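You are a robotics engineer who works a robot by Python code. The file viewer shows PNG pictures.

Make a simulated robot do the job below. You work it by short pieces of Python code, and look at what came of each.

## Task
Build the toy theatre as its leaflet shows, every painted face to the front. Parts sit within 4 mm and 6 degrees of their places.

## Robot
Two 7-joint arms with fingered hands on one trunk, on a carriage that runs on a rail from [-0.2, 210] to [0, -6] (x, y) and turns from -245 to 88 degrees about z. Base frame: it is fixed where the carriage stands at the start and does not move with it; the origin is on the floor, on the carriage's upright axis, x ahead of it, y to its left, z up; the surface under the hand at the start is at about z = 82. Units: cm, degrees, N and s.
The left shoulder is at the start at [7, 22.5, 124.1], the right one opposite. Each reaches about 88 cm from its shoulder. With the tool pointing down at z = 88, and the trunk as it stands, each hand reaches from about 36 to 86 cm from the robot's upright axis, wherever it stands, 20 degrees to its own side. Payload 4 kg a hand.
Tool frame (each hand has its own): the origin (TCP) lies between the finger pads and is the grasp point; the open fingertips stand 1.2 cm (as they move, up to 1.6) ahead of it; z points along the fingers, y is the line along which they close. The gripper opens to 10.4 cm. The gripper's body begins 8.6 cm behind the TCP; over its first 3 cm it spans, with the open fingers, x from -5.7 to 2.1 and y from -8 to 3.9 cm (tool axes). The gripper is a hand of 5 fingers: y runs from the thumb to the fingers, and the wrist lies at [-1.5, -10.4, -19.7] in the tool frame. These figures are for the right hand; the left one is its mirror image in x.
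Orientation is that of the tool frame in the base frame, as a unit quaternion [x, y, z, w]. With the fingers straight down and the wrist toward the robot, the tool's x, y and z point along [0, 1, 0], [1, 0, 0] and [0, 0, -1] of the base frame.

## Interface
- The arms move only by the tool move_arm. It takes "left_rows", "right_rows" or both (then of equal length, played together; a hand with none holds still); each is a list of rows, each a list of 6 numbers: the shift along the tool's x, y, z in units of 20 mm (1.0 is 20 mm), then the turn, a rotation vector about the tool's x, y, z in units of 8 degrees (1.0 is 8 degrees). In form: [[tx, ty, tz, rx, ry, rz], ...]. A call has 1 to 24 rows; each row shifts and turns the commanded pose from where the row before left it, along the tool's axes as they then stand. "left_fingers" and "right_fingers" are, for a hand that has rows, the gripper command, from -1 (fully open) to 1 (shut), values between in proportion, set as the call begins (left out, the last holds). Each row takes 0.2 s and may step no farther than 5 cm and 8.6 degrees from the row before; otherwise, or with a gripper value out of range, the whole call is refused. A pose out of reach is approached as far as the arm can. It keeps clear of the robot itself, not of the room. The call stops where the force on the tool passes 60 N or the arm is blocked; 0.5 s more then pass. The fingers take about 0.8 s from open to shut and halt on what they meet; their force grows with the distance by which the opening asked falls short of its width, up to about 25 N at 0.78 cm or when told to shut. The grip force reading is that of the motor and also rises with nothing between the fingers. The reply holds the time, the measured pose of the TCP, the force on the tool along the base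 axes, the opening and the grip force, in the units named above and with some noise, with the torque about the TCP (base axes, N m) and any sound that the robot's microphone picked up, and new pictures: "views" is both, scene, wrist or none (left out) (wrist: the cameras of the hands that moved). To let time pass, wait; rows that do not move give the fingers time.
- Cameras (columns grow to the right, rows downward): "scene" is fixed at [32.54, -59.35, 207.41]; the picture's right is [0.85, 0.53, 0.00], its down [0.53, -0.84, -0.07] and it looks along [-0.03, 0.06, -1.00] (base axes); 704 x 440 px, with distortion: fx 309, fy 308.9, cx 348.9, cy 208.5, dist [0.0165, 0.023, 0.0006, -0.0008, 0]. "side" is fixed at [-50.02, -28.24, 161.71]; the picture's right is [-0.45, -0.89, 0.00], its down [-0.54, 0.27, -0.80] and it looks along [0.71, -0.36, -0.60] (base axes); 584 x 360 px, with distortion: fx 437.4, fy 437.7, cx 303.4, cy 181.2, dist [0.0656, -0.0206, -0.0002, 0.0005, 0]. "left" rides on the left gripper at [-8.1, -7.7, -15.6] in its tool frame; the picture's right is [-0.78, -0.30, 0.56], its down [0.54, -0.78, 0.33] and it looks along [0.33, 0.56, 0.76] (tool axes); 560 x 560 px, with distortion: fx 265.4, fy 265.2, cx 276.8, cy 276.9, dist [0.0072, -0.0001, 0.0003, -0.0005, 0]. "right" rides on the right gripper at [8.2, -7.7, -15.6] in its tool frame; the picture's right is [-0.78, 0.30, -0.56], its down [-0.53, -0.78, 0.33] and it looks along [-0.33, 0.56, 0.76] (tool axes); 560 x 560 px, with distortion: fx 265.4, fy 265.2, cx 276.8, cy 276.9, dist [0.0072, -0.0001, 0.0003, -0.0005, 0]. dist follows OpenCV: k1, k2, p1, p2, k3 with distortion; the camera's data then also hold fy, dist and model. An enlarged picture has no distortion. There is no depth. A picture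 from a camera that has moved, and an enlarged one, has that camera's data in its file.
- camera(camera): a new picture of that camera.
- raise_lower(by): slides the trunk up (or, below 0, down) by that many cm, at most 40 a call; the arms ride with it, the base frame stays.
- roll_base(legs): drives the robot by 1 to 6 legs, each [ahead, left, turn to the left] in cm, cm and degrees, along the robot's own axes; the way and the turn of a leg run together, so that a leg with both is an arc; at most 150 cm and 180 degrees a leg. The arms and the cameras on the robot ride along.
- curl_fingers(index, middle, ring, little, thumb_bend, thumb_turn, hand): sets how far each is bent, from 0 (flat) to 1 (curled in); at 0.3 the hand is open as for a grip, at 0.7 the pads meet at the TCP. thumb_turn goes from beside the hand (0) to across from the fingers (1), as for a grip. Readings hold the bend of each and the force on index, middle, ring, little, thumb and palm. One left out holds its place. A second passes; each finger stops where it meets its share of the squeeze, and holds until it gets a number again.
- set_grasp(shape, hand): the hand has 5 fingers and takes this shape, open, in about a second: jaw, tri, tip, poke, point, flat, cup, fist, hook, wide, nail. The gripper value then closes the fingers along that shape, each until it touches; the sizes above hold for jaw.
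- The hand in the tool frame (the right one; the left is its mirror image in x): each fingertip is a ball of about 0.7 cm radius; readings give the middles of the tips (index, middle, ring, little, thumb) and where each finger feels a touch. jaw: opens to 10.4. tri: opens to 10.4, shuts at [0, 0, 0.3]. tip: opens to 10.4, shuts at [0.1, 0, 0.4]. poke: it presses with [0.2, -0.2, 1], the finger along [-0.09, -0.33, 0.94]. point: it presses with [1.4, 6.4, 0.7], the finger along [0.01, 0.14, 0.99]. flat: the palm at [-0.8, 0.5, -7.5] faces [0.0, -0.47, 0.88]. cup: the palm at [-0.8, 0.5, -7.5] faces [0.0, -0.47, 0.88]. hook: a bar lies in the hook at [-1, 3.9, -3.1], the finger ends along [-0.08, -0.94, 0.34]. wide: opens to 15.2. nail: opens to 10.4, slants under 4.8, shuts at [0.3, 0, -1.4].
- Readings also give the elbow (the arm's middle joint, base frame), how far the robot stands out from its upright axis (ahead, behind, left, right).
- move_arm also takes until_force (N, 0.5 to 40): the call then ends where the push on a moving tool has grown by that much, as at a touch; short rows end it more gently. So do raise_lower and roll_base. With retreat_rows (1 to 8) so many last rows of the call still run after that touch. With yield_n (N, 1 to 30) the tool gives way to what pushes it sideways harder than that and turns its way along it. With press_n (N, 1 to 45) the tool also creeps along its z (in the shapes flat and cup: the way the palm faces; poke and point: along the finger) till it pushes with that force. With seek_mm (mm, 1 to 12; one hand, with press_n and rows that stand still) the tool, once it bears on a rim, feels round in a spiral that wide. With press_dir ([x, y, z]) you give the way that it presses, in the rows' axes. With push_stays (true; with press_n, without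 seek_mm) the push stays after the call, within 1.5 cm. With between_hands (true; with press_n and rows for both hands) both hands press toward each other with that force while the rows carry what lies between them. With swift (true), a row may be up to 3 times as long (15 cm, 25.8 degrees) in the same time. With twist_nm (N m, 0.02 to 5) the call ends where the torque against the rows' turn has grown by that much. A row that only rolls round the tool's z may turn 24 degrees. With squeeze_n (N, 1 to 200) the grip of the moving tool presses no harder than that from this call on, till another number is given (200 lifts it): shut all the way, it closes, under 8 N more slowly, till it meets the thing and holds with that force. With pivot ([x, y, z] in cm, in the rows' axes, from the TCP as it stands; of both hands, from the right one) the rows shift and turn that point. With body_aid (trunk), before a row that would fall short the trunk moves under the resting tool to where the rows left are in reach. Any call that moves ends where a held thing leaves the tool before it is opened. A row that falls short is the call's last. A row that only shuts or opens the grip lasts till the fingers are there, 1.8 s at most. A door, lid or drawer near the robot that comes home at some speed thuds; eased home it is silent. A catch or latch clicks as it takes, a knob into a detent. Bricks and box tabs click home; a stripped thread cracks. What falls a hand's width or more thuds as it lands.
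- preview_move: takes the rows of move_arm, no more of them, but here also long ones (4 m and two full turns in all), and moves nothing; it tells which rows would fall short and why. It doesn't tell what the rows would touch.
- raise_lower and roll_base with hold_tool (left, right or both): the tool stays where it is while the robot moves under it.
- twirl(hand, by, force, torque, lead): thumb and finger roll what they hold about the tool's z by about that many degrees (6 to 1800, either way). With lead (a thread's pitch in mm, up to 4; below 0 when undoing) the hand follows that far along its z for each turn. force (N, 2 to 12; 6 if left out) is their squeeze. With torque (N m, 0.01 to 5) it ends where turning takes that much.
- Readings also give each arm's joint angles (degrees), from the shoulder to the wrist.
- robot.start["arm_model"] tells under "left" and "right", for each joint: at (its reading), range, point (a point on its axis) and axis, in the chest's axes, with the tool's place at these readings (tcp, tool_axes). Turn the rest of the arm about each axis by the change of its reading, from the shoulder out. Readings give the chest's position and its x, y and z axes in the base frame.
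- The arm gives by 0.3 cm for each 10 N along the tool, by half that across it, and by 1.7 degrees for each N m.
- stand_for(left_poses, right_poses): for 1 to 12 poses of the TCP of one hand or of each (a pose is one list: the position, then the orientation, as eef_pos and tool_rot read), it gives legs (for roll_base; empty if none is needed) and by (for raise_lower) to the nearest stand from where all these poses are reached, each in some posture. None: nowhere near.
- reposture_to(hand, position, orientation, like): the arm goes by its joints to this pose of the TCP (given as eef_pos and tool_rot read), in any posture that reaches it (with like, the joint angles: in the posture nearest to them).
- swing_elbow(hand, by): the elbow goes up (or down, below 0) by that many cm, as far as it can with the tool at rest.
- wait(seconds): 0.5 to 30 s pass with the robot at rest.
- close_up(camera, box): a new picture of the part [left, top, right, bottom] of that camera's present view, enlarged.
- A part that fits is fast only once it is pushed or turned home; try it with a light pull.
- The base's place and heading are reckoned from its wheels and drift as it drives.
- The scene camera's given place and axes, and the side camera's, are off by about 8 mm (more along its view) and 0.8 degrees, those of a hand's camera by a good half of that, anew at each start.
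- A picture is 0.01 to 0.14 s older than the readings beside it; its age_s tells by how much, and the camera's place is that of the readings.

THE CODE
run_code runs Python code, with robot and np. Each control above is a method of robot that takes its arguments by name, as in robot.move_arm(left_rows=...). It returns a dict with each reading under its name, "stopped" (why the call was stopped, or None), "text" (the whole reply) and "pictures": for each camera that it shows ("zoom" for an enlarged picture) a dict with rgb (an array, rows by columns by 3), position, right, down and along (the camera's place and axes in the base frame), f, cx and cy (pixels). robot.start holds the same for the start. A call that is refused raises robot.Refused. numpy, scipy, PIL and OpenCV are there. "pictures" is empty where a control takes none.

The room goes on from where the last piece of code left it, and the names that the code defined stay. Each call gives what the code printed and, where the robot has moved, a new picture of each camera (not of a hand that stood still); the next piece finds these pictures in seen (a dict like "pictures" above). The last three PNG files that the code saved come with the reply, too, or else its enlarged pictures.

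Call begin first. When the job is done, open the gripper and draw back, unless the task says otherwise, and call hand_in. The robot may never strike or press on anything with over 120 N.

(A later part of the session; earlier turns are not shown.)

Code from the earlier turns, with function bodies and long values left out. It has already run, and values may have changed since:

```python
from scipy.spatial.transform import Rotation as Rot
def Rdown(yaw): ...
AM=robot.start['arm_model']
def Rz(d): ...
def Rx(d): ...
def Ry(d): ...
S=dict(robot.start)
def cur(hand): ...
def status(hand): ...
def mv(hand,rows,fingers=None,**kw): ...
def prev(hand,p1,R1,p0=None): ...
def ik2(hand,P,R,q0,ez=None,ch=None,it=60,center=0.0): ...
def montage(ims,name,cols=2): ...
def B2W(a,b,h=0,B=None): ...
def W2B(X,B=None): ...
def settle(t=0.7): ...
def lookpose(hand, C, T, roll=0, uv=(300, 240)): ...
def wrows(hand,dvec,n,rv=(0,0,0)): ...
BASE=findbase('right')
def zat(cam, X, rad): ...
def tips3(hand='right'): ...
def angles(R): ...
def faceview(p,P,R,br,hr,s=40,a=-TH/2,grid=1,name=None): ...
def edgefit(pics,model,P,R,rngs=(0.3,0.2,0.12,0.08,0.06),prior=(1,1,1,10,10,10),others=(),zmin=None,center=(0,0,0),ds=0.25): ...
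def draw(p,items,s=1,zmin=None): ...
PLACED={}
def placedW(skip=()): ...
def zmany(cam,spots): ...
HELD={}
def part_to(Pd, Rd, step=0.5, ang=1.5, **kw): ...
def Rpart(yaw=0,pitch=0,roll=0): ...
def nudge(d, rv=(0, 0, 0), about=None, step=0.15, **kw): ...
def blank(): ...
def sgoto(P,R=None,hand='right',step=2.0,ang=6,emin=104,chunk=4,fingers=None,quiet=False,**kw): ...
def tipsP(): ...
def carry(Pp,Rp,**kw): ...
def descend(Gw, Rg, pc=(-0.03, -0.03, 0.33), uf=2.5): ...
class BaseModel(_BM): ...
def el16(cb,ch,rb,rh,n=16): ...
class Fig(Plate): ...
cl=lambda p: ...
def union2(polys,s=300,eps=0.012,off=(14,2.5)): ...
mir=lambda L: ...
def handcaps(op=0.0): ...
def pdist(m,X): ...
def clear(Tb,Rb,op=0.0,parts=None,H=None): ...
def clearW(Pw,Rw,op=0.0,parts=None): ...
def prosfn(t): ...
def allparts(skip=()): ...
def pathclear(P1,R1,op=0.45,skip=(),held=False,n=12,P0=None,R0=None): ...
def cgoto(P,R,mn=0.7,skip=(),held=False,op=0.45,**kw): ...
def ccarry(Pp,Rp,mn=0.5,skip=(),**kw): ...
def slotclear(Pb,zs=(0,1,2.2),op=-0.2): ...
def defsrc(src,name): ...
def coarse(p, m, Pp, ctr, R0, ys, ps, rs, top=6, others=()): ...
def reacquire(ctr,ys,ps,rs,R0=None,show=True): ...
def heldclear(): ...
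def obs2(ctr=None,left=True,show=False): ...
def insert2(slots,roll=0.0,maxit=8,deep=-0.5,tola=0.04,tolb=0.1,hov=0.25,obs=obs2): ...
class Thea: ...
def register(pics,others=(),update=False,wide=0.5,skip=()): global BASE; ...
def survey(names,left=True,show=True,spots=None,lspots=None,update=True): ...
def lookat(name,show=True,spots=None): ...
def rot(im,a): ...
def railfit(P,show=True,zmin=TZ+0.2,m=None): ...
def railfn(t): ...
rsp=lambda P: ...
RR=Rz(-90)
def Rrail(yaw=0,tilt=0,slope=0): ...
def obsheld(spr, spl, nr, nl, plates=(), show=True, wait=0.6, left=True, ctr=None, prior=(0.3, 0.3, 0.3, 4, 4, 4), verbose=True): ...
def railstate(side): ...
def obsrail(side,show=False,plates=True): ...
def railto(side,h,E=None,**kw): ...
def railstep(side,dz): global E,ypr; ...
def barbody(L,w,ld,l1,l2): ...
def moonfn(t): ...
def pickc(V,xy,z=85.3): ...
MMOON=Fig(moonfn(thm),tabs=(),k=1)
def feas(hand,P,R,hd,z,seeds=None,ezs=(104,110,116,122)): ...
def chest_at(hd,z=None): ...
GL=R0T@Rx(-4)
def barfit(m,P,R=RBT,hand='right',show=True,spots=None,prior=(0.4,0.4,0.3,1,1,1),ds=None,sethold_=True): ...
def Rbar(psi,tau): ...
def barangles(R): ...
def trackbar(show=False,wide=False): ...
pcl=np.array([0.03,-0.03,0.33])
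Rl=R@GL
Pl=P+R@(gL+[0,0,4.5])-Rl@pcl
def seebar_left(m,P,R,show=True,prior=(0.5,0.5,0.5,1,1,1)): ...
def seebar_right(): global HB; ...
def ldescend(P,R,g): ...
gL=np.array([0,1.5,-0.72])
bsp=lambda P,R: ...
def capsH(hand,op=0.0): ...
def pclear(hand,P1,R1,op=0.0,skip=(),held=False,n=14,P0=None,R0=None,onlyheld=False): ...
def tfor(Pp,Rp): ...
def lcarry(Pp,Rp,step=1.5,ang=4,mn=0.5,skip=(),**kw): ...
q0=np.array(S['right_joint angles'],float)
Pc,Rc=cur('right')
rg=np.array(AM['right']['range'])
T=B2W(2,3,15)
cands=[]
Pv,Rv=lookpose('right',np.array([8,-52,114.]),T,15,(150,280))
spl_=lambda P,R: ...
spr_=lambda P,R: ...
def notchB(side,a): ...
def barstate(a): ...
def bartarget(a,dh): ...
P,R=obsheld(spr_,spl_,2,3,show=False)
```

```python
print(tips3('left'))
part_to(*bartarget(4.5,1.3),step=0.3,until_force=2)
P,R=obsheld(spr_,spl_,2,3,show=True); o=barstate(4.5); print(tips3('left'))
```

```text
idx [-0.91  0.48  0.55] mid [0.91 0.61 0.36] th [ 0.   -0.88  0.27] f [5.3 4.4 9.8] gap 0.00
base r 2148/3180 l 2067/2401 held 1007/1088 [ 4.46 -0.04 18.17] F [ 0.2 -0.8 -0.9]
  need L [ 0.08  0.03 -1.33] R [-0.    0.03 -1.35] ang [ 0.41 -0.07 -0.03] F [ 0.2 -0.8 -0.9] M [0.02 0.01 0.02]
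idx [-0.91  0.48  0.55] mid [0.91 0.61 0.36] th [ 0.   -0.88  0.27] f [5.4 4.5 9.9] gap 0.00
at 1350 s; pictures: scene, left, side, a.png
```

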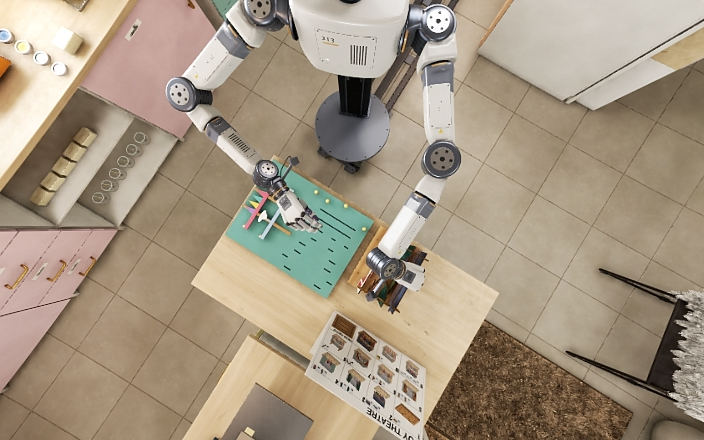

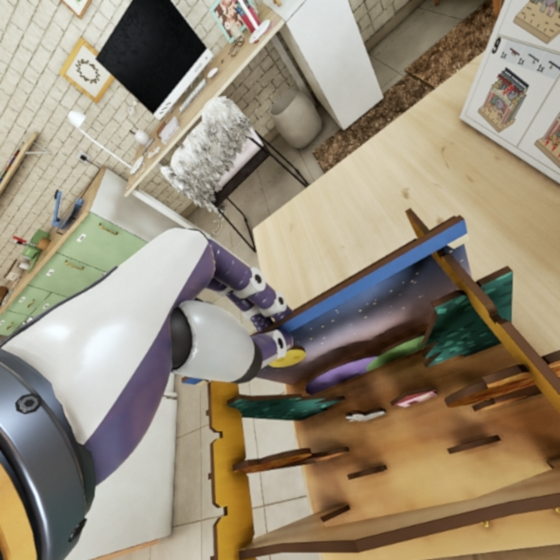

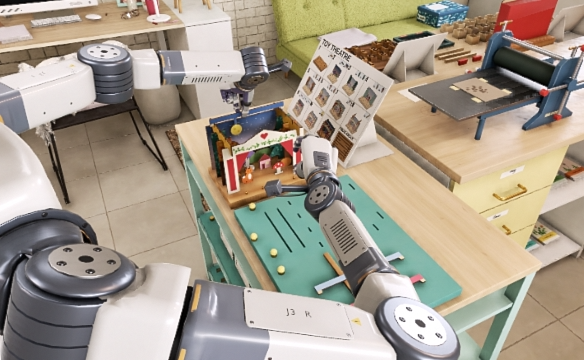

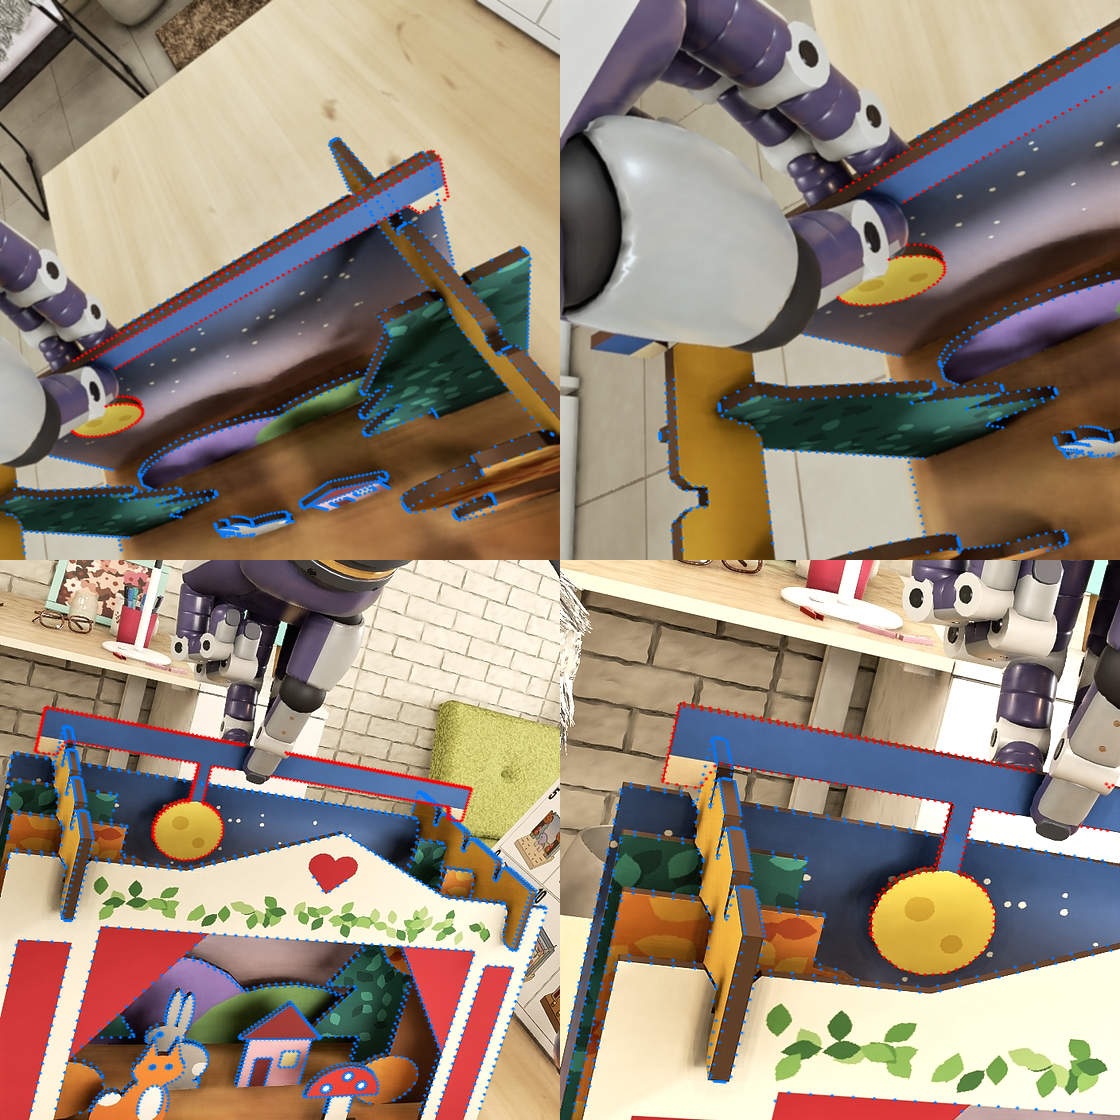

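```python
r=nudge([0.04,0.03,-1.3],step=0.12,until_force=2.5)
P,R=obsheld(spr_,spl_,2,3,show=True); o=barstate(4.5); print(tips3('left'))
```

```text
base r 2140/3182 l 2006/2383 held 939/1011 [ 4.53  0.02 16.83] F [-0.2  0.2 -0.8]
  need L [-0.01 -0.03 -0.01] R [-0.05 -0.03  0.01] ang [0.27 0.03 0.09] F [-0.2  0.2 -0.8] M [-0.02  0.   -0.02]
idx [-0.91  0.48  0.55] mid [0.91 0.61 0.36] th [ 0.   -0.88  0.27] f [5.3 4.6 9.9] gap 0.00
at 1353 s; pictures: scene, left, side, a.png
```

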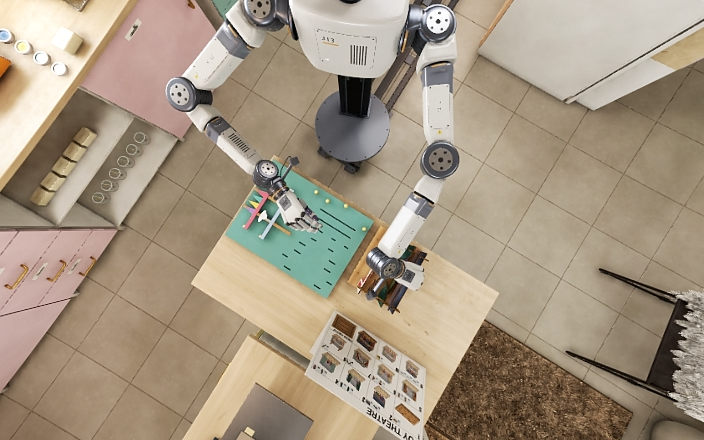

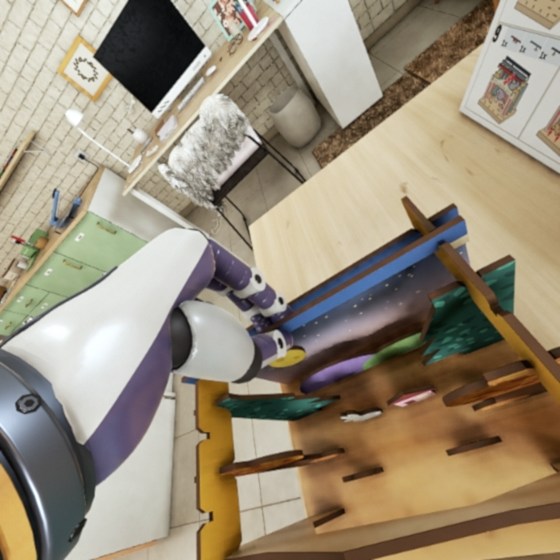

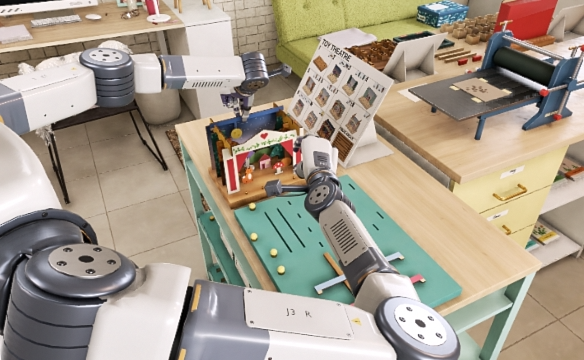

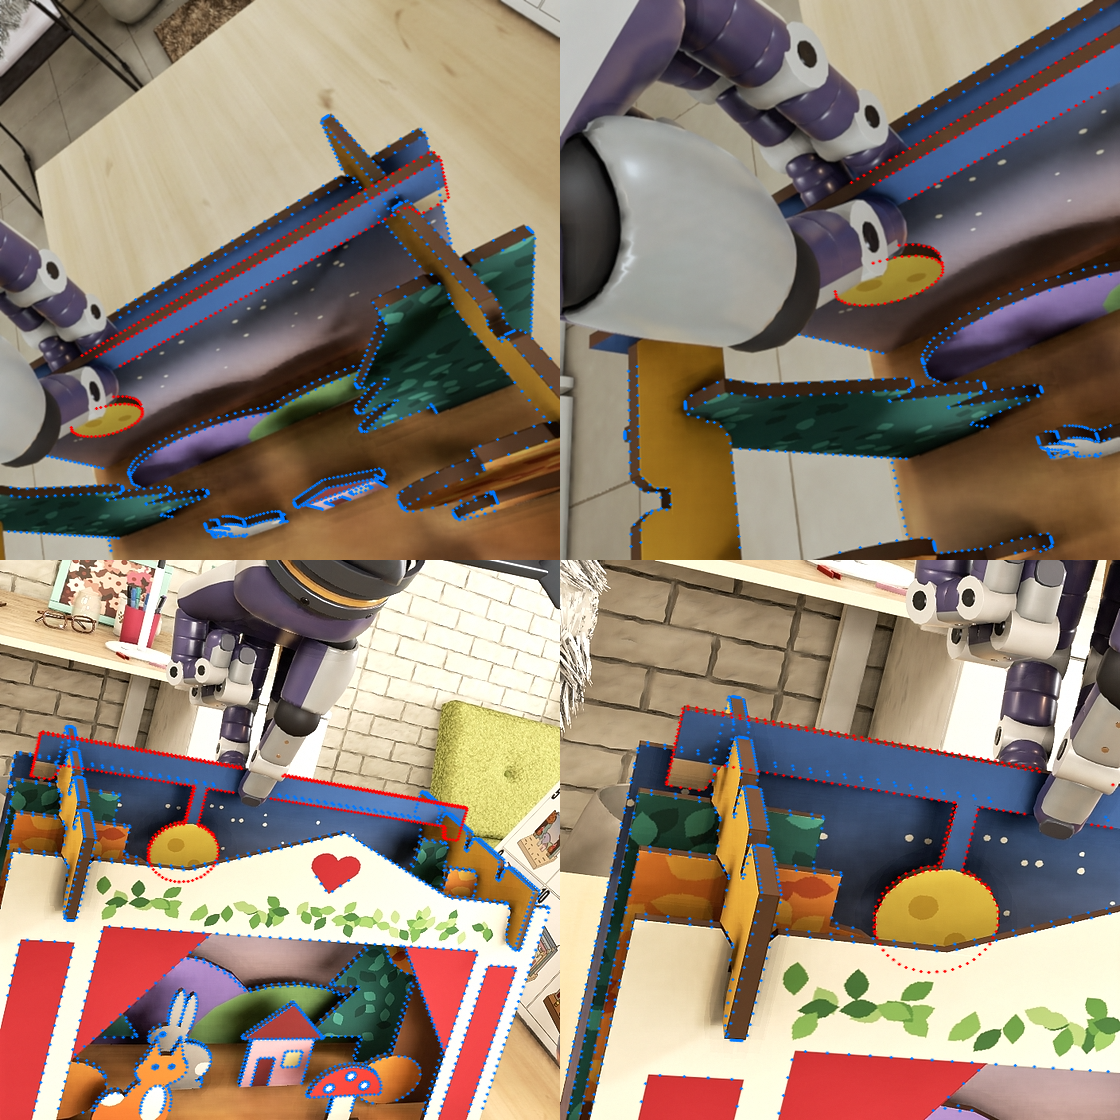

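```python
nudge([0,0,-0.05],until_force=2)
mv('left',[[0]*6]*5,fingers=0.72); settle(0.6); print(tips3('left'),status('left'))
r=mv('left',wrows('left',[0,0,2.4],8),until_force=2.0); print(status('left'))
r=mv('left',wrows('left',[0,0,4],5),until_force=2.5); print(status('left'))
PLACED['moon']=(MMOON,W2B(HELD['P']),Rz(-BASE[3])@HELD['Rw'])
def survey2(names,show=True,lsp=None,rsp=None,update=True):
    pl=zmany('left',lsp or [(B2W(1,-3,12),15),(B2W(0,-9,15),8),(B2W(0,8,14),9)]); pl,il=register(pl,update=True,skip=names)
    pr=zmany('right',rsp or [(B2W(0,0,12),15),(B2W(0,7,15),7),(B2W(0,-7,15),7)]); pr,ir=register(pr,skip=names); pics=pl+pr
    print('base',BASE,'l %d/%d r %d/%d'%(il['inl'],il['ntot'],ir['inl'],ir['ntot']))
    for n in names:
        m,P0,R0=PLACED[n]; best=None
        for pt in (0,2,-2,5,-5):
            o=edgefit(pics,m,B2W(*P0),Rz(BASE[3])@R0@Ry(pt),rngs=(0.18,0.12,0.08,0.06),prior=(0.2,0.2,0.2,1,3,1),others=placedW((n,)),zmin=BASE[2]+0.1)
            if best is None or o[2]['inl']>best[2]['inl']: best=o
            if o[2]['inl']>0.8*o[2]['ntot']: break
        P,R,info=best; print(' ',n,np.round(W2B(P),2),np.round(angles(R),2),'%d/%d'%(info['inl'],info['ntot']))
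        if update and info['inl']>0.55*info['ntot']: PLACED[n]=(m,W2B(P),Rz(-BASE[3])@R)
    if show: montage([draw(p,[(Thea(),BASE[:3],Rz(BASE[3]),(0,120,255))]) for p in pl[:2]+pr[:2]],'a.png')
settle(1.0); survey2(('moon',))
```

```text
idx [-0.98  1.42  0.45] mid [0.8  1.47 0.47] th [-0.01 -1.47  0.28] f [0. 0. 0.] gap 1.50 left p=[ 57.45 -63.32 100.82] F=[0.8 0.4 0.3] M=[0.   0.01 0.03] gap=1.50 ff=0.1 q=[ 84.  16. -98.  39.  51. -86.  98.]
left p=[ 57.35 -63.31 103.18] F=[-1.  -0.2 -0.3] M=[ 0.02 -0.01  0.04] gap=1.50 ff=0.0 q=[ 86.  16. -97.  40.  51. -88.  98.]
left p=[ 57.49 -63.4  107.04] F=[-0.2  0.7  0.5] M=[0.01 0.   0.  ] gap=1.50 ff=0.1 q=[ 90.  17. -96.  42.  51. -91.  96.]
base [ 52.59 -64.93  84.35   1.02] l 3075/4333 r 2292/2693
  moon [ 4.53  0.03 16.82] [0.11 0.21 0.08] 1420/1706
at 1361 s; pictures: scene, left, side, a.png
```

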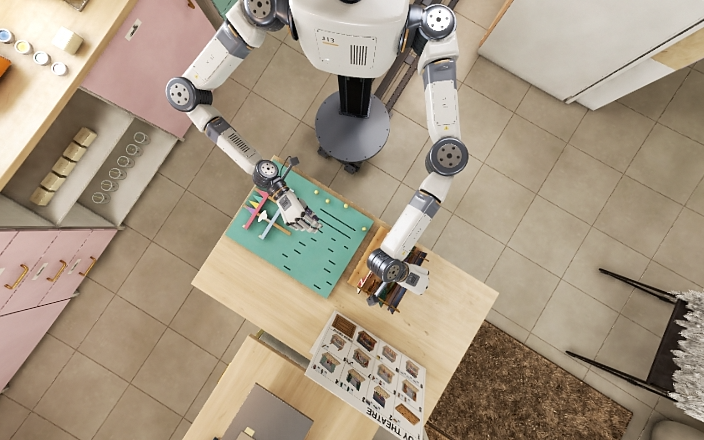

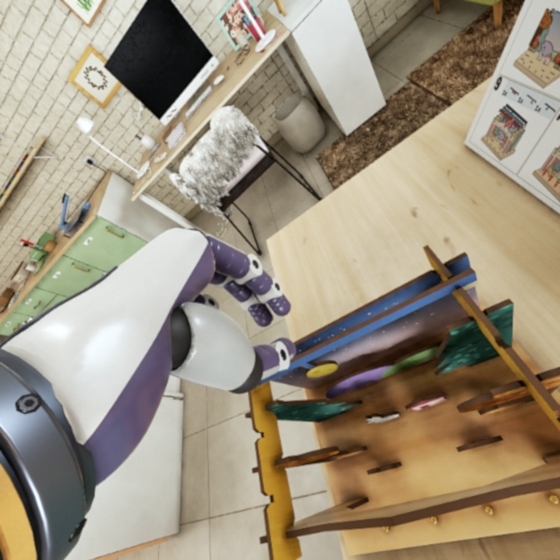

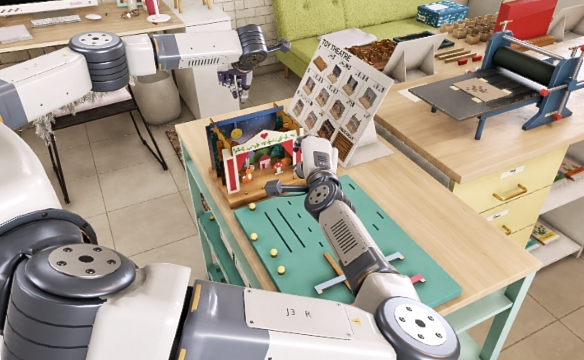

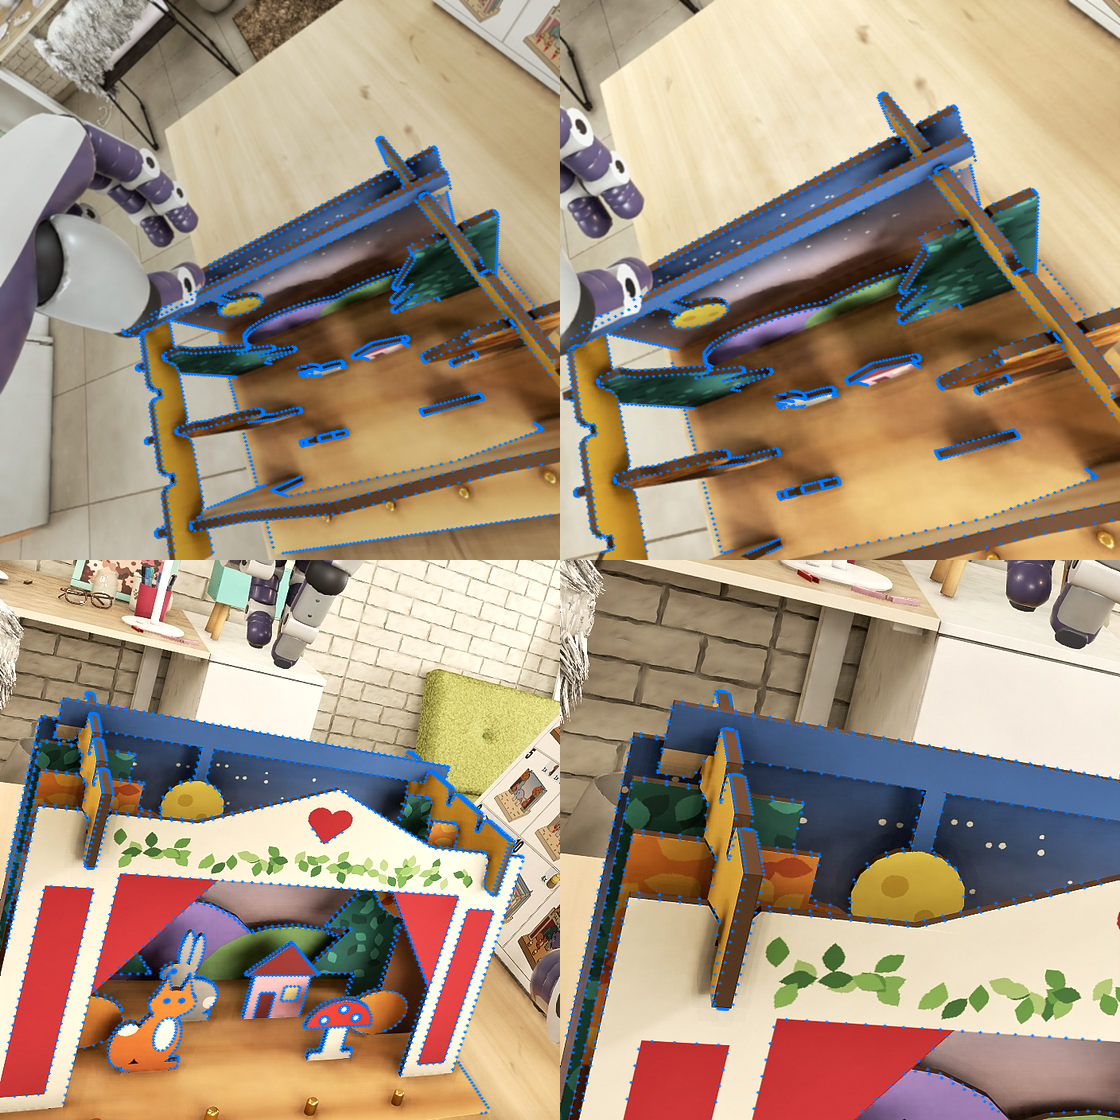

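```python
print(S['robot x, y, heading'],S['chest position'])
for z in (121,124,127.7):
    for Pk in ([4.1,-76.9,90.5],[4.1,-76.6,84.7],[-3.5,-76.6,84.7]):
        print(z,Pk,feas('right',np.array(Pk),Rdown(0)@Rx(-2),-66.9,z,seeds=([54,48,-81,97,104,-28,-38],[70,50,-70,90,100,-60,-30])))
print(status('right'))
```

```text
[-0.1, -6.03, -66.9] [-0.12, -5.94, 128.08]
121 [4.1, -76.9, 90.5] (45, [65, 38, -60, 60, 98, -67, -57], [-26, -52, 110])
121 [4.1, -76.6, 84.7] (40, [53, 30, -39, 55, 82, -72, -62], [-23, -50, 104])
121 [-3.5, -76.6, 84.7] (44, [62, 46, -69, 59, 110, -61, -69], [-31, -51, 110])
124 [4.1, -76.9, 90.5] (42, [59, 35, -51, 57, 91, -70, -59], [-25, -52, 110])
124 [4.1, -76.6, 84.7] (36, [48, 23, -23, 51, 68, -77, -68], [-20, -49, 104])
124 [-3.5, -76.6, 84.7] (40, [55, 43, -59, 55, 103, -64, -71], [-29, -50, 110])
127.7 [4.1, -76.9, 90.5] (38, [52, 28, -36, 53, 79, -73, -64], [-22, -50, 110])
127.7 [4.1, -76.6, 84.7] (30, [52, 28, -46, 45, 88, -65, -71], [-21, -50, 110])
127.7 [-3.5, -76.6, 84.7] (34, [48, 36, -44, 49, 92, -67, -75], [-27, -49, 110])
right p=[ 21.82 -63.84 107.65] F=[-0.3  0.   0. ] M=[0.01 0.   0.03] gap=2.58 ff=0.1 q=[ 62.  45. -81. 101. 124.   8. -37.]
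at 1361 s; pictures: none, as the robot has not moved
```

```python
Rg0=Rdown(0)@Rx(-2)
print(prev('right',np.array([4.1,-76.9,97]),Rg0)[:400])
sgoto([4.1,-76.9,97],Rg0,emin=106,fingers=0.52)
sgoto([40,-61,108],Rdown(-10)@Rx(6),hand='left',chunk=8,fingers=0.68)
sgoto([4.1,-76.9,90.5],Rg0,emin=106)
```

```text
every row is in reach
right fingertips at the last pose, as now bent (base frame): [[6.1, -75.8, 96.6], [6.1, -77.5, 96.6], [3.3, -79.2, 102.4], [3.1, -80.3, 103.1], [2.2, -76.6, 96.5]]
right p=[  4.29 -76.82  96.87] F=[ 0.7 -0.5  0.3] M=[-0.03 -0.02  0.  ] gap=2.68 ff=0.1 q=[ 75.  40. -83.  59. 115. -58. -60.] elbow [-26.48, -53.21, 121.34] err 0.24 0.1
left p=[ 39.74 -60.7  108.09] F=[ 0.9 -1.   0.4] M=[-0.03  0.03  0.01] gap=1.65 ff=0.1 q=[  90.   22.  -89.   75.   60. -101.  106.] elbow [45.94, -28.78, 128.49] err 0.41 0.5
right p=[  4.04 -76.81  90.46] F=[0.1 0.1 0.6] M=[ 0.02  0.   -0.01] gap=2.68 ff=0.0 q=[ 68.  37. -81.  52. 115. -55. -67.] elbow [-24.92, -52.86, 118.2] err 0.12 0.2
at 1370 s; pictures: scene, right, left, side
```

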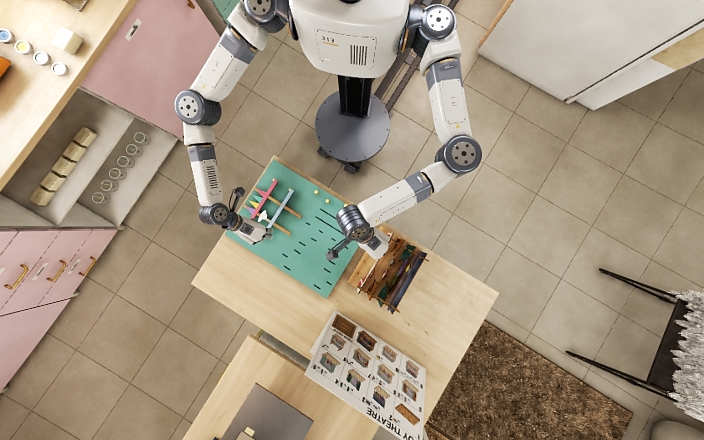

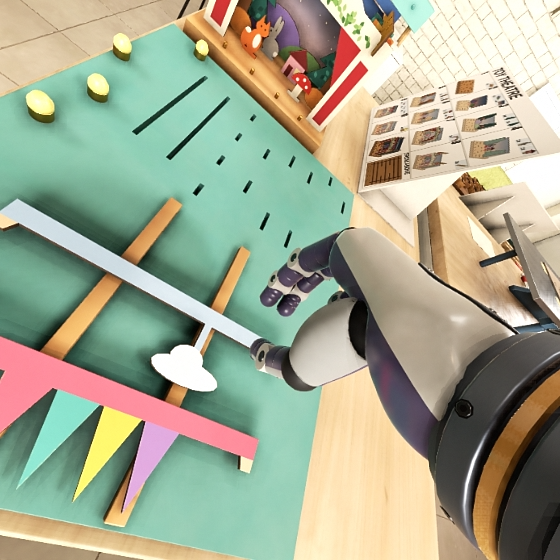

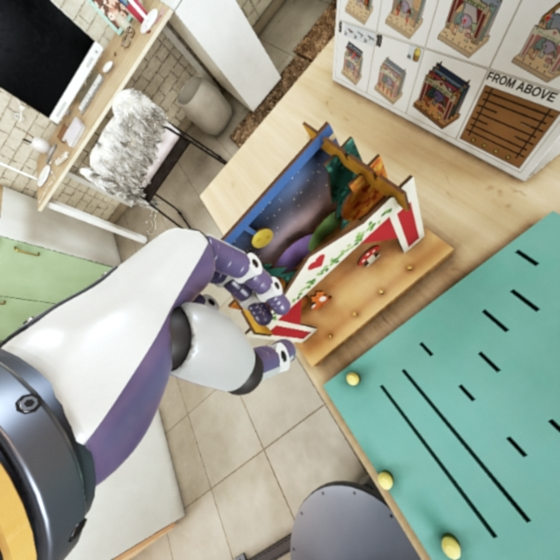

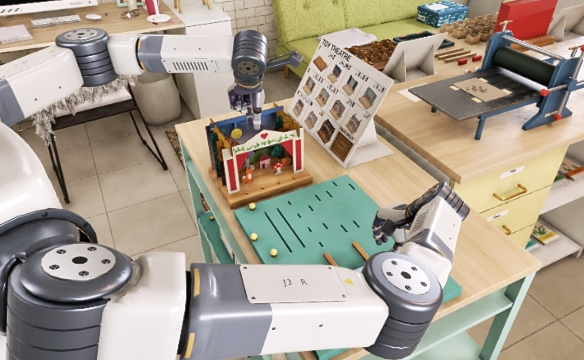

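```python
A_,B_=barbody(11.4,1.4,0.8,1.1,0.85); MPLAIN=Fig(A_+B_,tabs=(),k=1)
HELD['hand']='right'
Pc_,Rc_=barfit(MPLAIN,[4.8,-70,85.25],show=False,sethold_=False)
Pp_,Rp_=barfit(MPLAIN,[-2.8,-70,85.25],show=False,sethold_=False,spots=[(np.array([-4,-66,85.3]),6),(np.array([-4,-76,85.3]),7)])
p1=zat('right',Pc_+Rc_@[0,-3.8,-3.5],5); p2=zat('right',Pp_+Rp_@[0,-1,-3],8.5)
i1=faceview(p1,Pc_,Rc_,(-8,1),(-7.5,0.5),s=70); i2=faceview(p2,Pp_,Rp_,(-6.5,6.5),(-7.5,0.5),s=70)
montage([i1,i2],'a.png')
```

```text
bar [  4.86 -70.09  85.53] [-0.04  0.35 -0.25] inl 337/344 sd [0.04 0.06 0.09]
bar [ -2.64 -70.05  85.14] [-1.26 -0.6  -0.04] inl 371/391 sd [0.01 0.05 0.09]
at 1370 s; pictures: a.png
```

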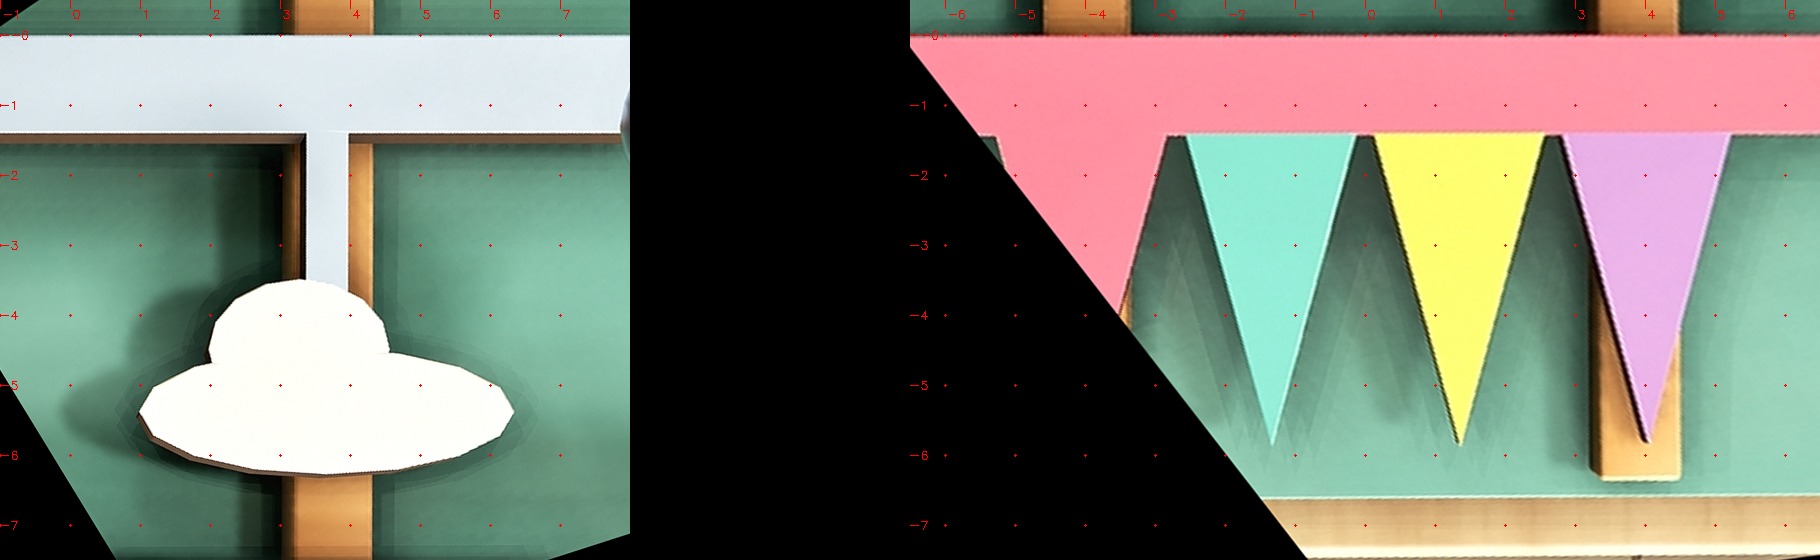

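```python
def mkcloud(bc=-3.7,hc=-5.4):
    poly=union2([A_+B_,[(bc-0.3,-1.0),(bc+0.3,-1.0),(bc+0.3,hc),(bc-0.3,hc)],el16(bc,hc,2.7,0.9),el16(bc+0.4,hc+0.88,1.3,1.02)],off=(14,10))
    return Fig(poly,tabs=(),k=1)
pen=[]
for c in (-4.0,-1.33,1.33,4.0): pen+=[(c-1.21,-1.4),(c,-5.85),(c+1.21,-1.4)]
MBUNT=Fig(A_+pen+B_,tabs=(),k=1)
best=None
for bc in (-3.6,-3.7,-3.8,-3.9):
    m=mkcloud(bc); print(bc,end=' '); P,R=barfit(m,[4.8,-70,85.3],show=False,sethold_=False,spots=[(np.array([4,-63,85.3]),6.5),(np.array([2,-74,85.3]),6)],prior=(0.4,0.4,0.1,1,1,1))
Pp_,Rp_=barfit(MBUNT,[-2.7,-70,85.25],show=True,sethold_=False,spots=[(np.array([-4,-68,85.3]),6),(np.array([-4,-76,85.3]),7)],prior=(0.4,0.4,0.1,1,1,1))
```

```text
-3.6 bar [  4.91 -70.18  85.4 ] [-0.11  0.23 -0.23] inl 479/494 sd [0.02 0.01 0.03]
-3.7 bar [  4.9  -70.07  85.43] [ 0.17  0.38 -0.35] inl 490/495 sd [0.01 0.01 0.02]
-3.8 bar [  4.92 -69.99  85.38] [-0.3   0.06 -0.15] inl 487/491 sd [0.01 0.01 0.02]
-3.9 bar [  4.91 -69.88  85.4 ] [-0.1   0.2  -0.23] inl 479/493 sd [0.02 0.01 0.04]
bar [ -2.66 -70.03  85.31] [-0.41  0.17 -0.15] inl 528/543 sd [0.   0.01 0.04]
at 1370 s; pictures: a.png
```

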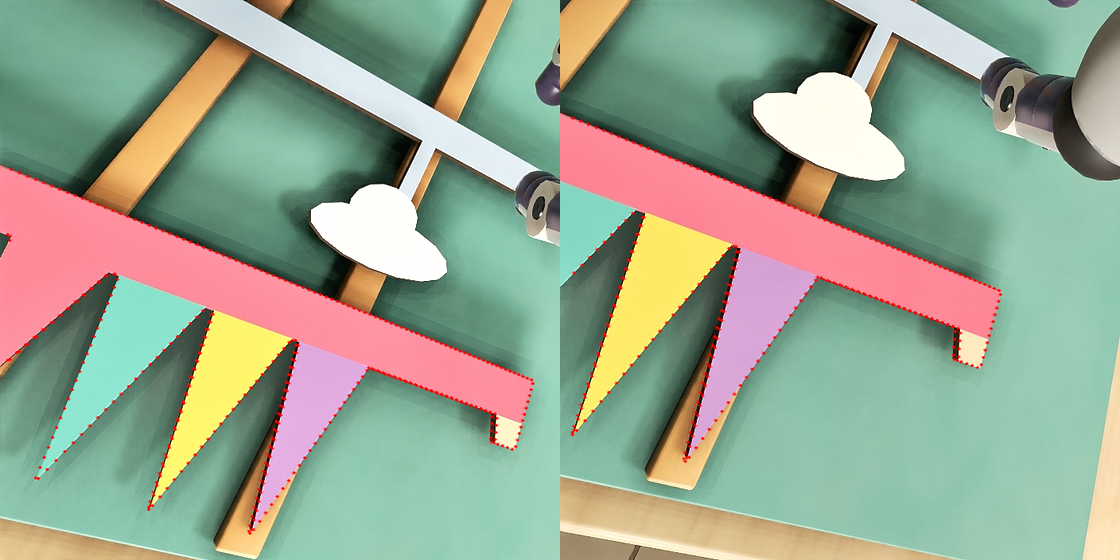

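```python
MCLOUD=mkcloud(-3.75)
csp=[(np.array([4,-63,85.3]),6.5),(np.array([2,-74,85.3]),6)]
P,R=barfit(MCLOUD,[4.9,-70,85.35],show=False,spots=csp,prior=(0.4,0.4,0.1,1,1,1))
descend(P+R@[0,-6.7,-0.7]+[0,0,1.5],Rg0,(0,0,0.36))
P,R=barfit(MCLOUD,P,R,show=True,spots=csp,prior=(0.4,0.4,0.1,1,1,1)); print(np.round(tipsP()[[0,1,4]],2).tolist()); print(status('right'))
```

```text
bar [  4.91 -70.03  85.41] [-0.07  0.22 -0.25] inl 492/495 sd [0.01 0.01 0.02]
bar [  4.88 -69.98  85.36] [-0.    0.26 -0.17] inl 482/489 sd [0.01 0.01 0.02]
[[-1.6, -5.77, 1.21], [-1.6, -7.51, 1.33], [-1.45, -6.6, -2.75]]
right p=[  4.23 -76.76  87.34] F=[ 0.7  0.1 -0.6] M=[ 0.02 -0.02  0.  ] gap=2.68 ff=0.1 q=[ 65.  34. -80.  48. 115. -54. -71.]
at 1373 s; pictures: scene, right, side, a.png
```

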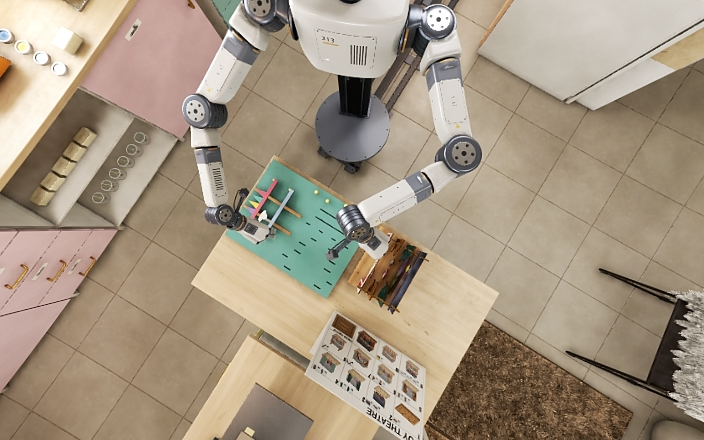

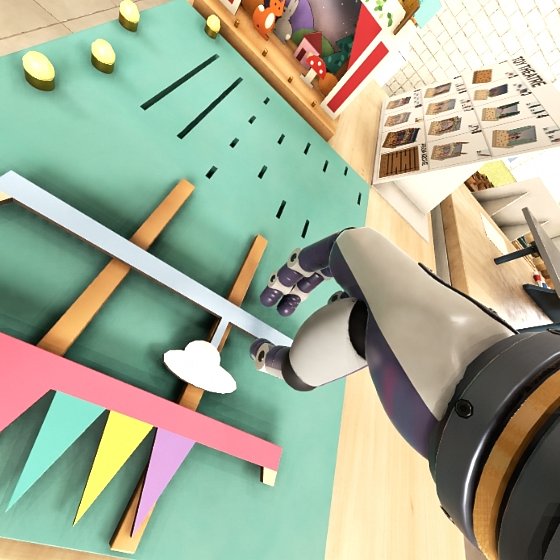

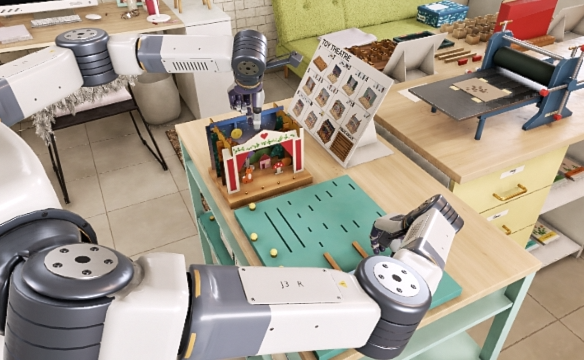

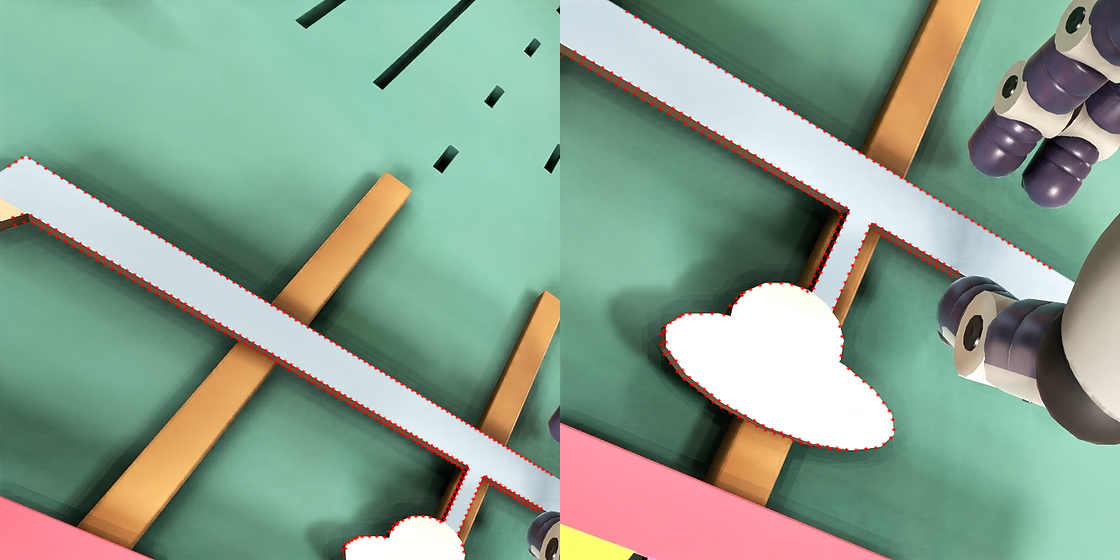

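```python
mv('right',wrows('right',[0.03,0,-1.3],5),until_force=1.5)
r=mv('right',wrows('right',[0,0,-0.9],9),until_force=1.5); settle(0.5); print(status('right'))
P,R=barfit(MCLOUD,P,R,show=False,spots=csp,prior=(0.4,0.4,0.1,1,1,1)); print(np.round(tipsP()[[0,1,4]],2).tolist())
mv('right',wrows('right',[0,0,0.2],2)); settle(0.5); print(status('right'))
P,R=barfit(MCLOUD,P,R,show=False,spots=csp,prior=(0.4,0.4,0.1,1,1,1)); print(np.round(tipsP()[[0,1,4]],2).tolist()); blank()
```

```text
STOPPED: stopped in row 8 (right hand): the force on the tool changed by as much as was asked; the commanded pose now lies on the row's line, as far along as the tool got
right p=[  4.23 -76.62  85.53] F=[0.6 0.2 1.3] M=[ 0.01  0.04 -0.03] gap=2.44 ff=0.1 q=[ 64.  32. -81.  45. 117. -53. -74.]
bar [  4.79 -69.98  85.34] [ 0.01  0.22 -0.23] inl 487/495 sd [0.01 0.01 0.02]
[[0.2, -5.72, 1.28], [0.2, -7.46, 1.4], [0.25, -6.72, -2.67]]
right p=[  4.22 -76.61  85.63] F=[-0.3  0.   0.1] M=[-0.02 -0.02 -0.02] gap=2.51 ff=0.0 q=[ 64.  32. -81.  44. 117. -54. -74.]
bar [  4.83 -70.08  85.34] [ 0.12  0.32 -0.23] inl 489/494 sd [0.02 0.02 0.03]
[[0.11, -5.83, 1.32], [0.1, -7.57, 1.44], [0.14, -6.77, -2.62]]
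at 1378 s; pictures: scene, right, side, a.png
```

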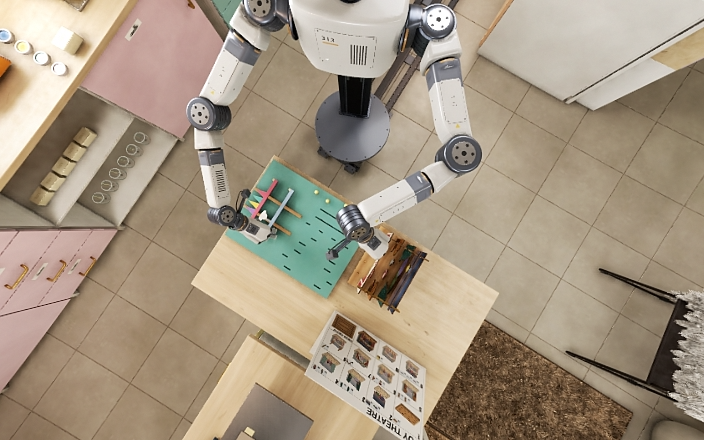

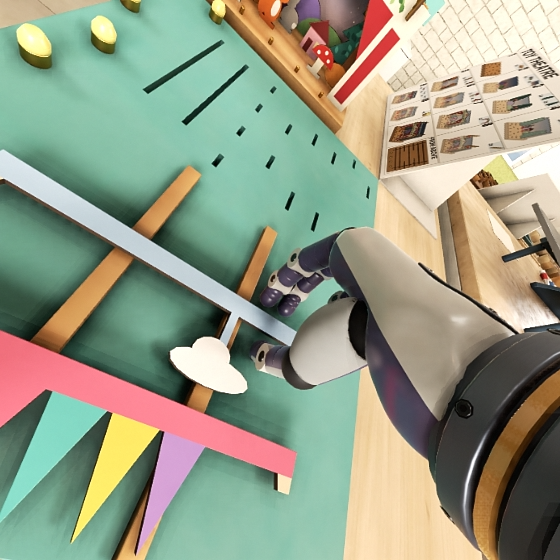

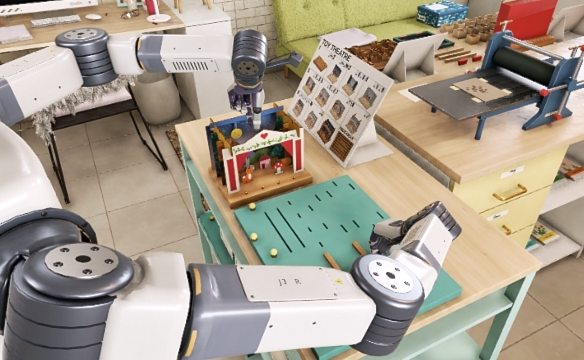

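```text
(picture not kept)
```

```python
mv('right',[[0]*6]*6,fingers=1.0,squeeze_n=7)
for i in range(3): settle(0.5); print(tips3())
bsp=lambda P,R:([(P+R@[0,5,-1.5],7.5),(P+R@[0,-4,-3],6.5)] if HELD['hand']=='right' else [(P+R@[0,-5,-2.5],8),(P+R@[0,5,-2.5],8)])
P,R=trackbar()
mv('right',wrows('right',[0,0,1.0],5),until_force=4); settle(0.6)
P,R=trackbar(show=True); print(status('right'))
```

```text
idx [0.92 1.21 0.4 ] mid [-0.86  1.3   0.44] th [ 0.   -1.17  0.33] f [3.6 3.1 6.8] gap 0.96
idx [0.92 1.21 0.4 ] mid [-0.86  1.3   0.44] th [ 0.   -1.17  0.33] f [3.7 3.  6.8] gap 0.96
idx [0.92 1.21 0.4 ] mid [-0.86  1.3   0.44] th [ 0.   -1.17  0.33] f [3.7 3.1 6.9] gap 0.96
bar [  4.8  -70.1   85.34] [170.22  89.43 168.86] inl 493/503 grip turn [ 1.3 -2.5 -0.3] tips [[0.14, -5.85, 0.54], [0.17, -7.63, 0.6], [0.17, -6.72, -1.86]] [3.7 3.1 6.9]
bar [  4.81 -70.06  86.11] [-118.59   88.42 -119.98] inl 498/512 grip turn [ 1.3 -2.6  1.1] tips [[0.12, -5.84, 0.55], [0.19, -7.62, 0.6], [0.18, -6.71, -1.85]] [3.6 3.1 6.8]
right p=[  4.34 -76.69  86.58] F=[ 0.9 -0.9 -0.2] M=[-0.02  0.   -0.01] gap=0.95 ff=6.9 q=[ 65.  33. -81.  47. 117. -54. -72.]
at 1384 s; pictures: scene, right, side, a.png
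```

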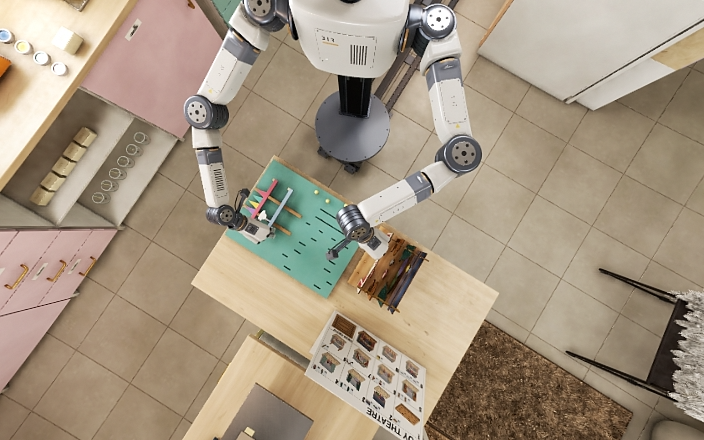

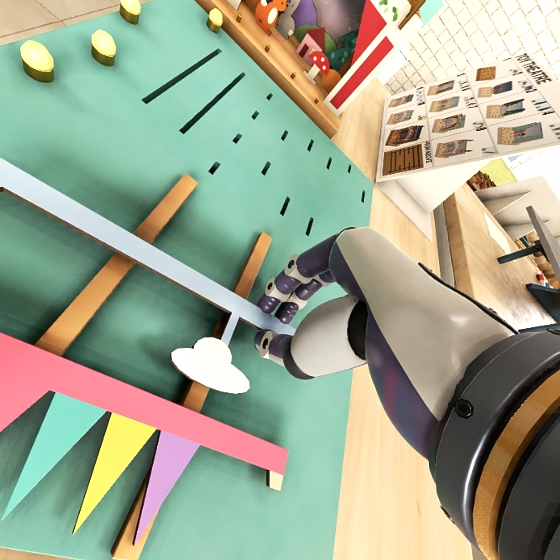

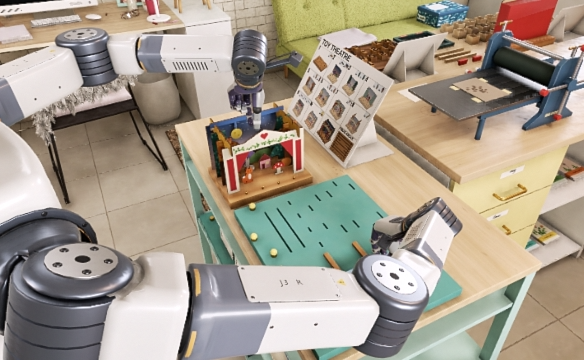

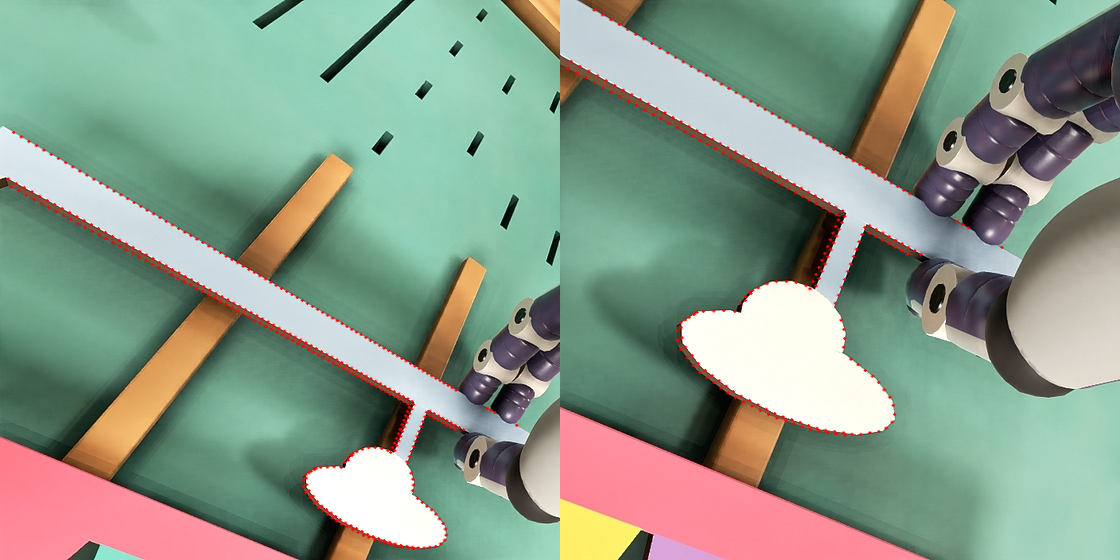

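```python
mv('right',wrows('right',[0,0,4.0],8),until_force=4); settle(0.5); P,R=trackbar()
carry([14,-69,95],Rbar(-12,70),step=1.5,ang=4,emin=108); settle(0.5); P,R=trackbar()
carry([20,-66,101],Rbar(-38,31),step=1.5,ang=4,emin=108); settle(0.5); P,R=trackbar(show=True); HB=dict(HELD)
gL=np.array([0,1.0,-0.72]); Rl=R@GL; Pl=P+R@(gL+[0,0,4.5])-Rl@pcl
print(Pl,ik2('left',Pl,Rl,S['left_joint angles'],ez=125)); print(prev('left',Pl,Rl)[:200])
```

```text
bar [  4.81 -69.89  90.16] [-119.     88.48 -120.44] inl 506/517 grip turn [ 1.3 -2.7  1.1] tips [[0.1, -5.84, 0.54], [0.17, -7.62, 0.6], [0.16, -6.71, -1.86]] [3.6 3.3 6.9]
right p=[ 12.07 -75.41  95.07] F=[ 0.6  0.  -0.1] M=[ 0.01 -0.01 -0.02] gap=0.95 ff=6.6 q=[ 61.  40. -74.  68. 120. -33. -58.] elbow [-27.64, -51.54, 116.06] err 0.22 0.1
bar [ 14.01 -68.87  94.98] [-17.06  68.83  -4.59] inl 505/520 grip turn [ 1.2 -1.5  2.9] tips [[0.12, -5.83, 0.59], [0.1, -7.64, 0.53], [0.2, -6.68, -1.96]] [3.2 3.6 6.7]
elbow low [-31.49, -44.74, 107.36]
 -> [-31.69, -45.65, 108.2]
elbow low [-27.59, -37.69, 99.25]
 -> [-27.79, -38.17, 99.69]
Traceback (most recent call last):
  File "code225", line 3, in <module>
    carry([20,-66,101],Rbar(-38,31),step=1.5,ang=4,emin=108); settle(0.5); P,R=trackbar(show=True); HB=dict(HELD)
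    ~~~~~^^^^^^^^^^^^^^^^^^^^^^^^^^^^^^^^^^^^^^^^^^^^^^^^^^^
  File "code83", line 4, in carry
    Rt=Rp@HELD['R'].T; return sgoto(np.asarray(Pp,float)-Rt@HELD['t'],Rt,**kw)
                              ~~~~~^^^^^^^^^^^^^^^^^^^^^^^^^^^^^^^^^^^^^^^^^^^
  File "code74", line 10, in sgoto
    if S['right_elbow'][2]<emin-3: raise RuntimeError('elbow')
                                   ^^^^^^^^^^^^^^^^^^^^^^^^^^^
RuntimeError: elbow
at 1395 s; pictures: scene, right, side, 4379_zoom.png, 4385_zoom.png, 4386_zoom.png
```

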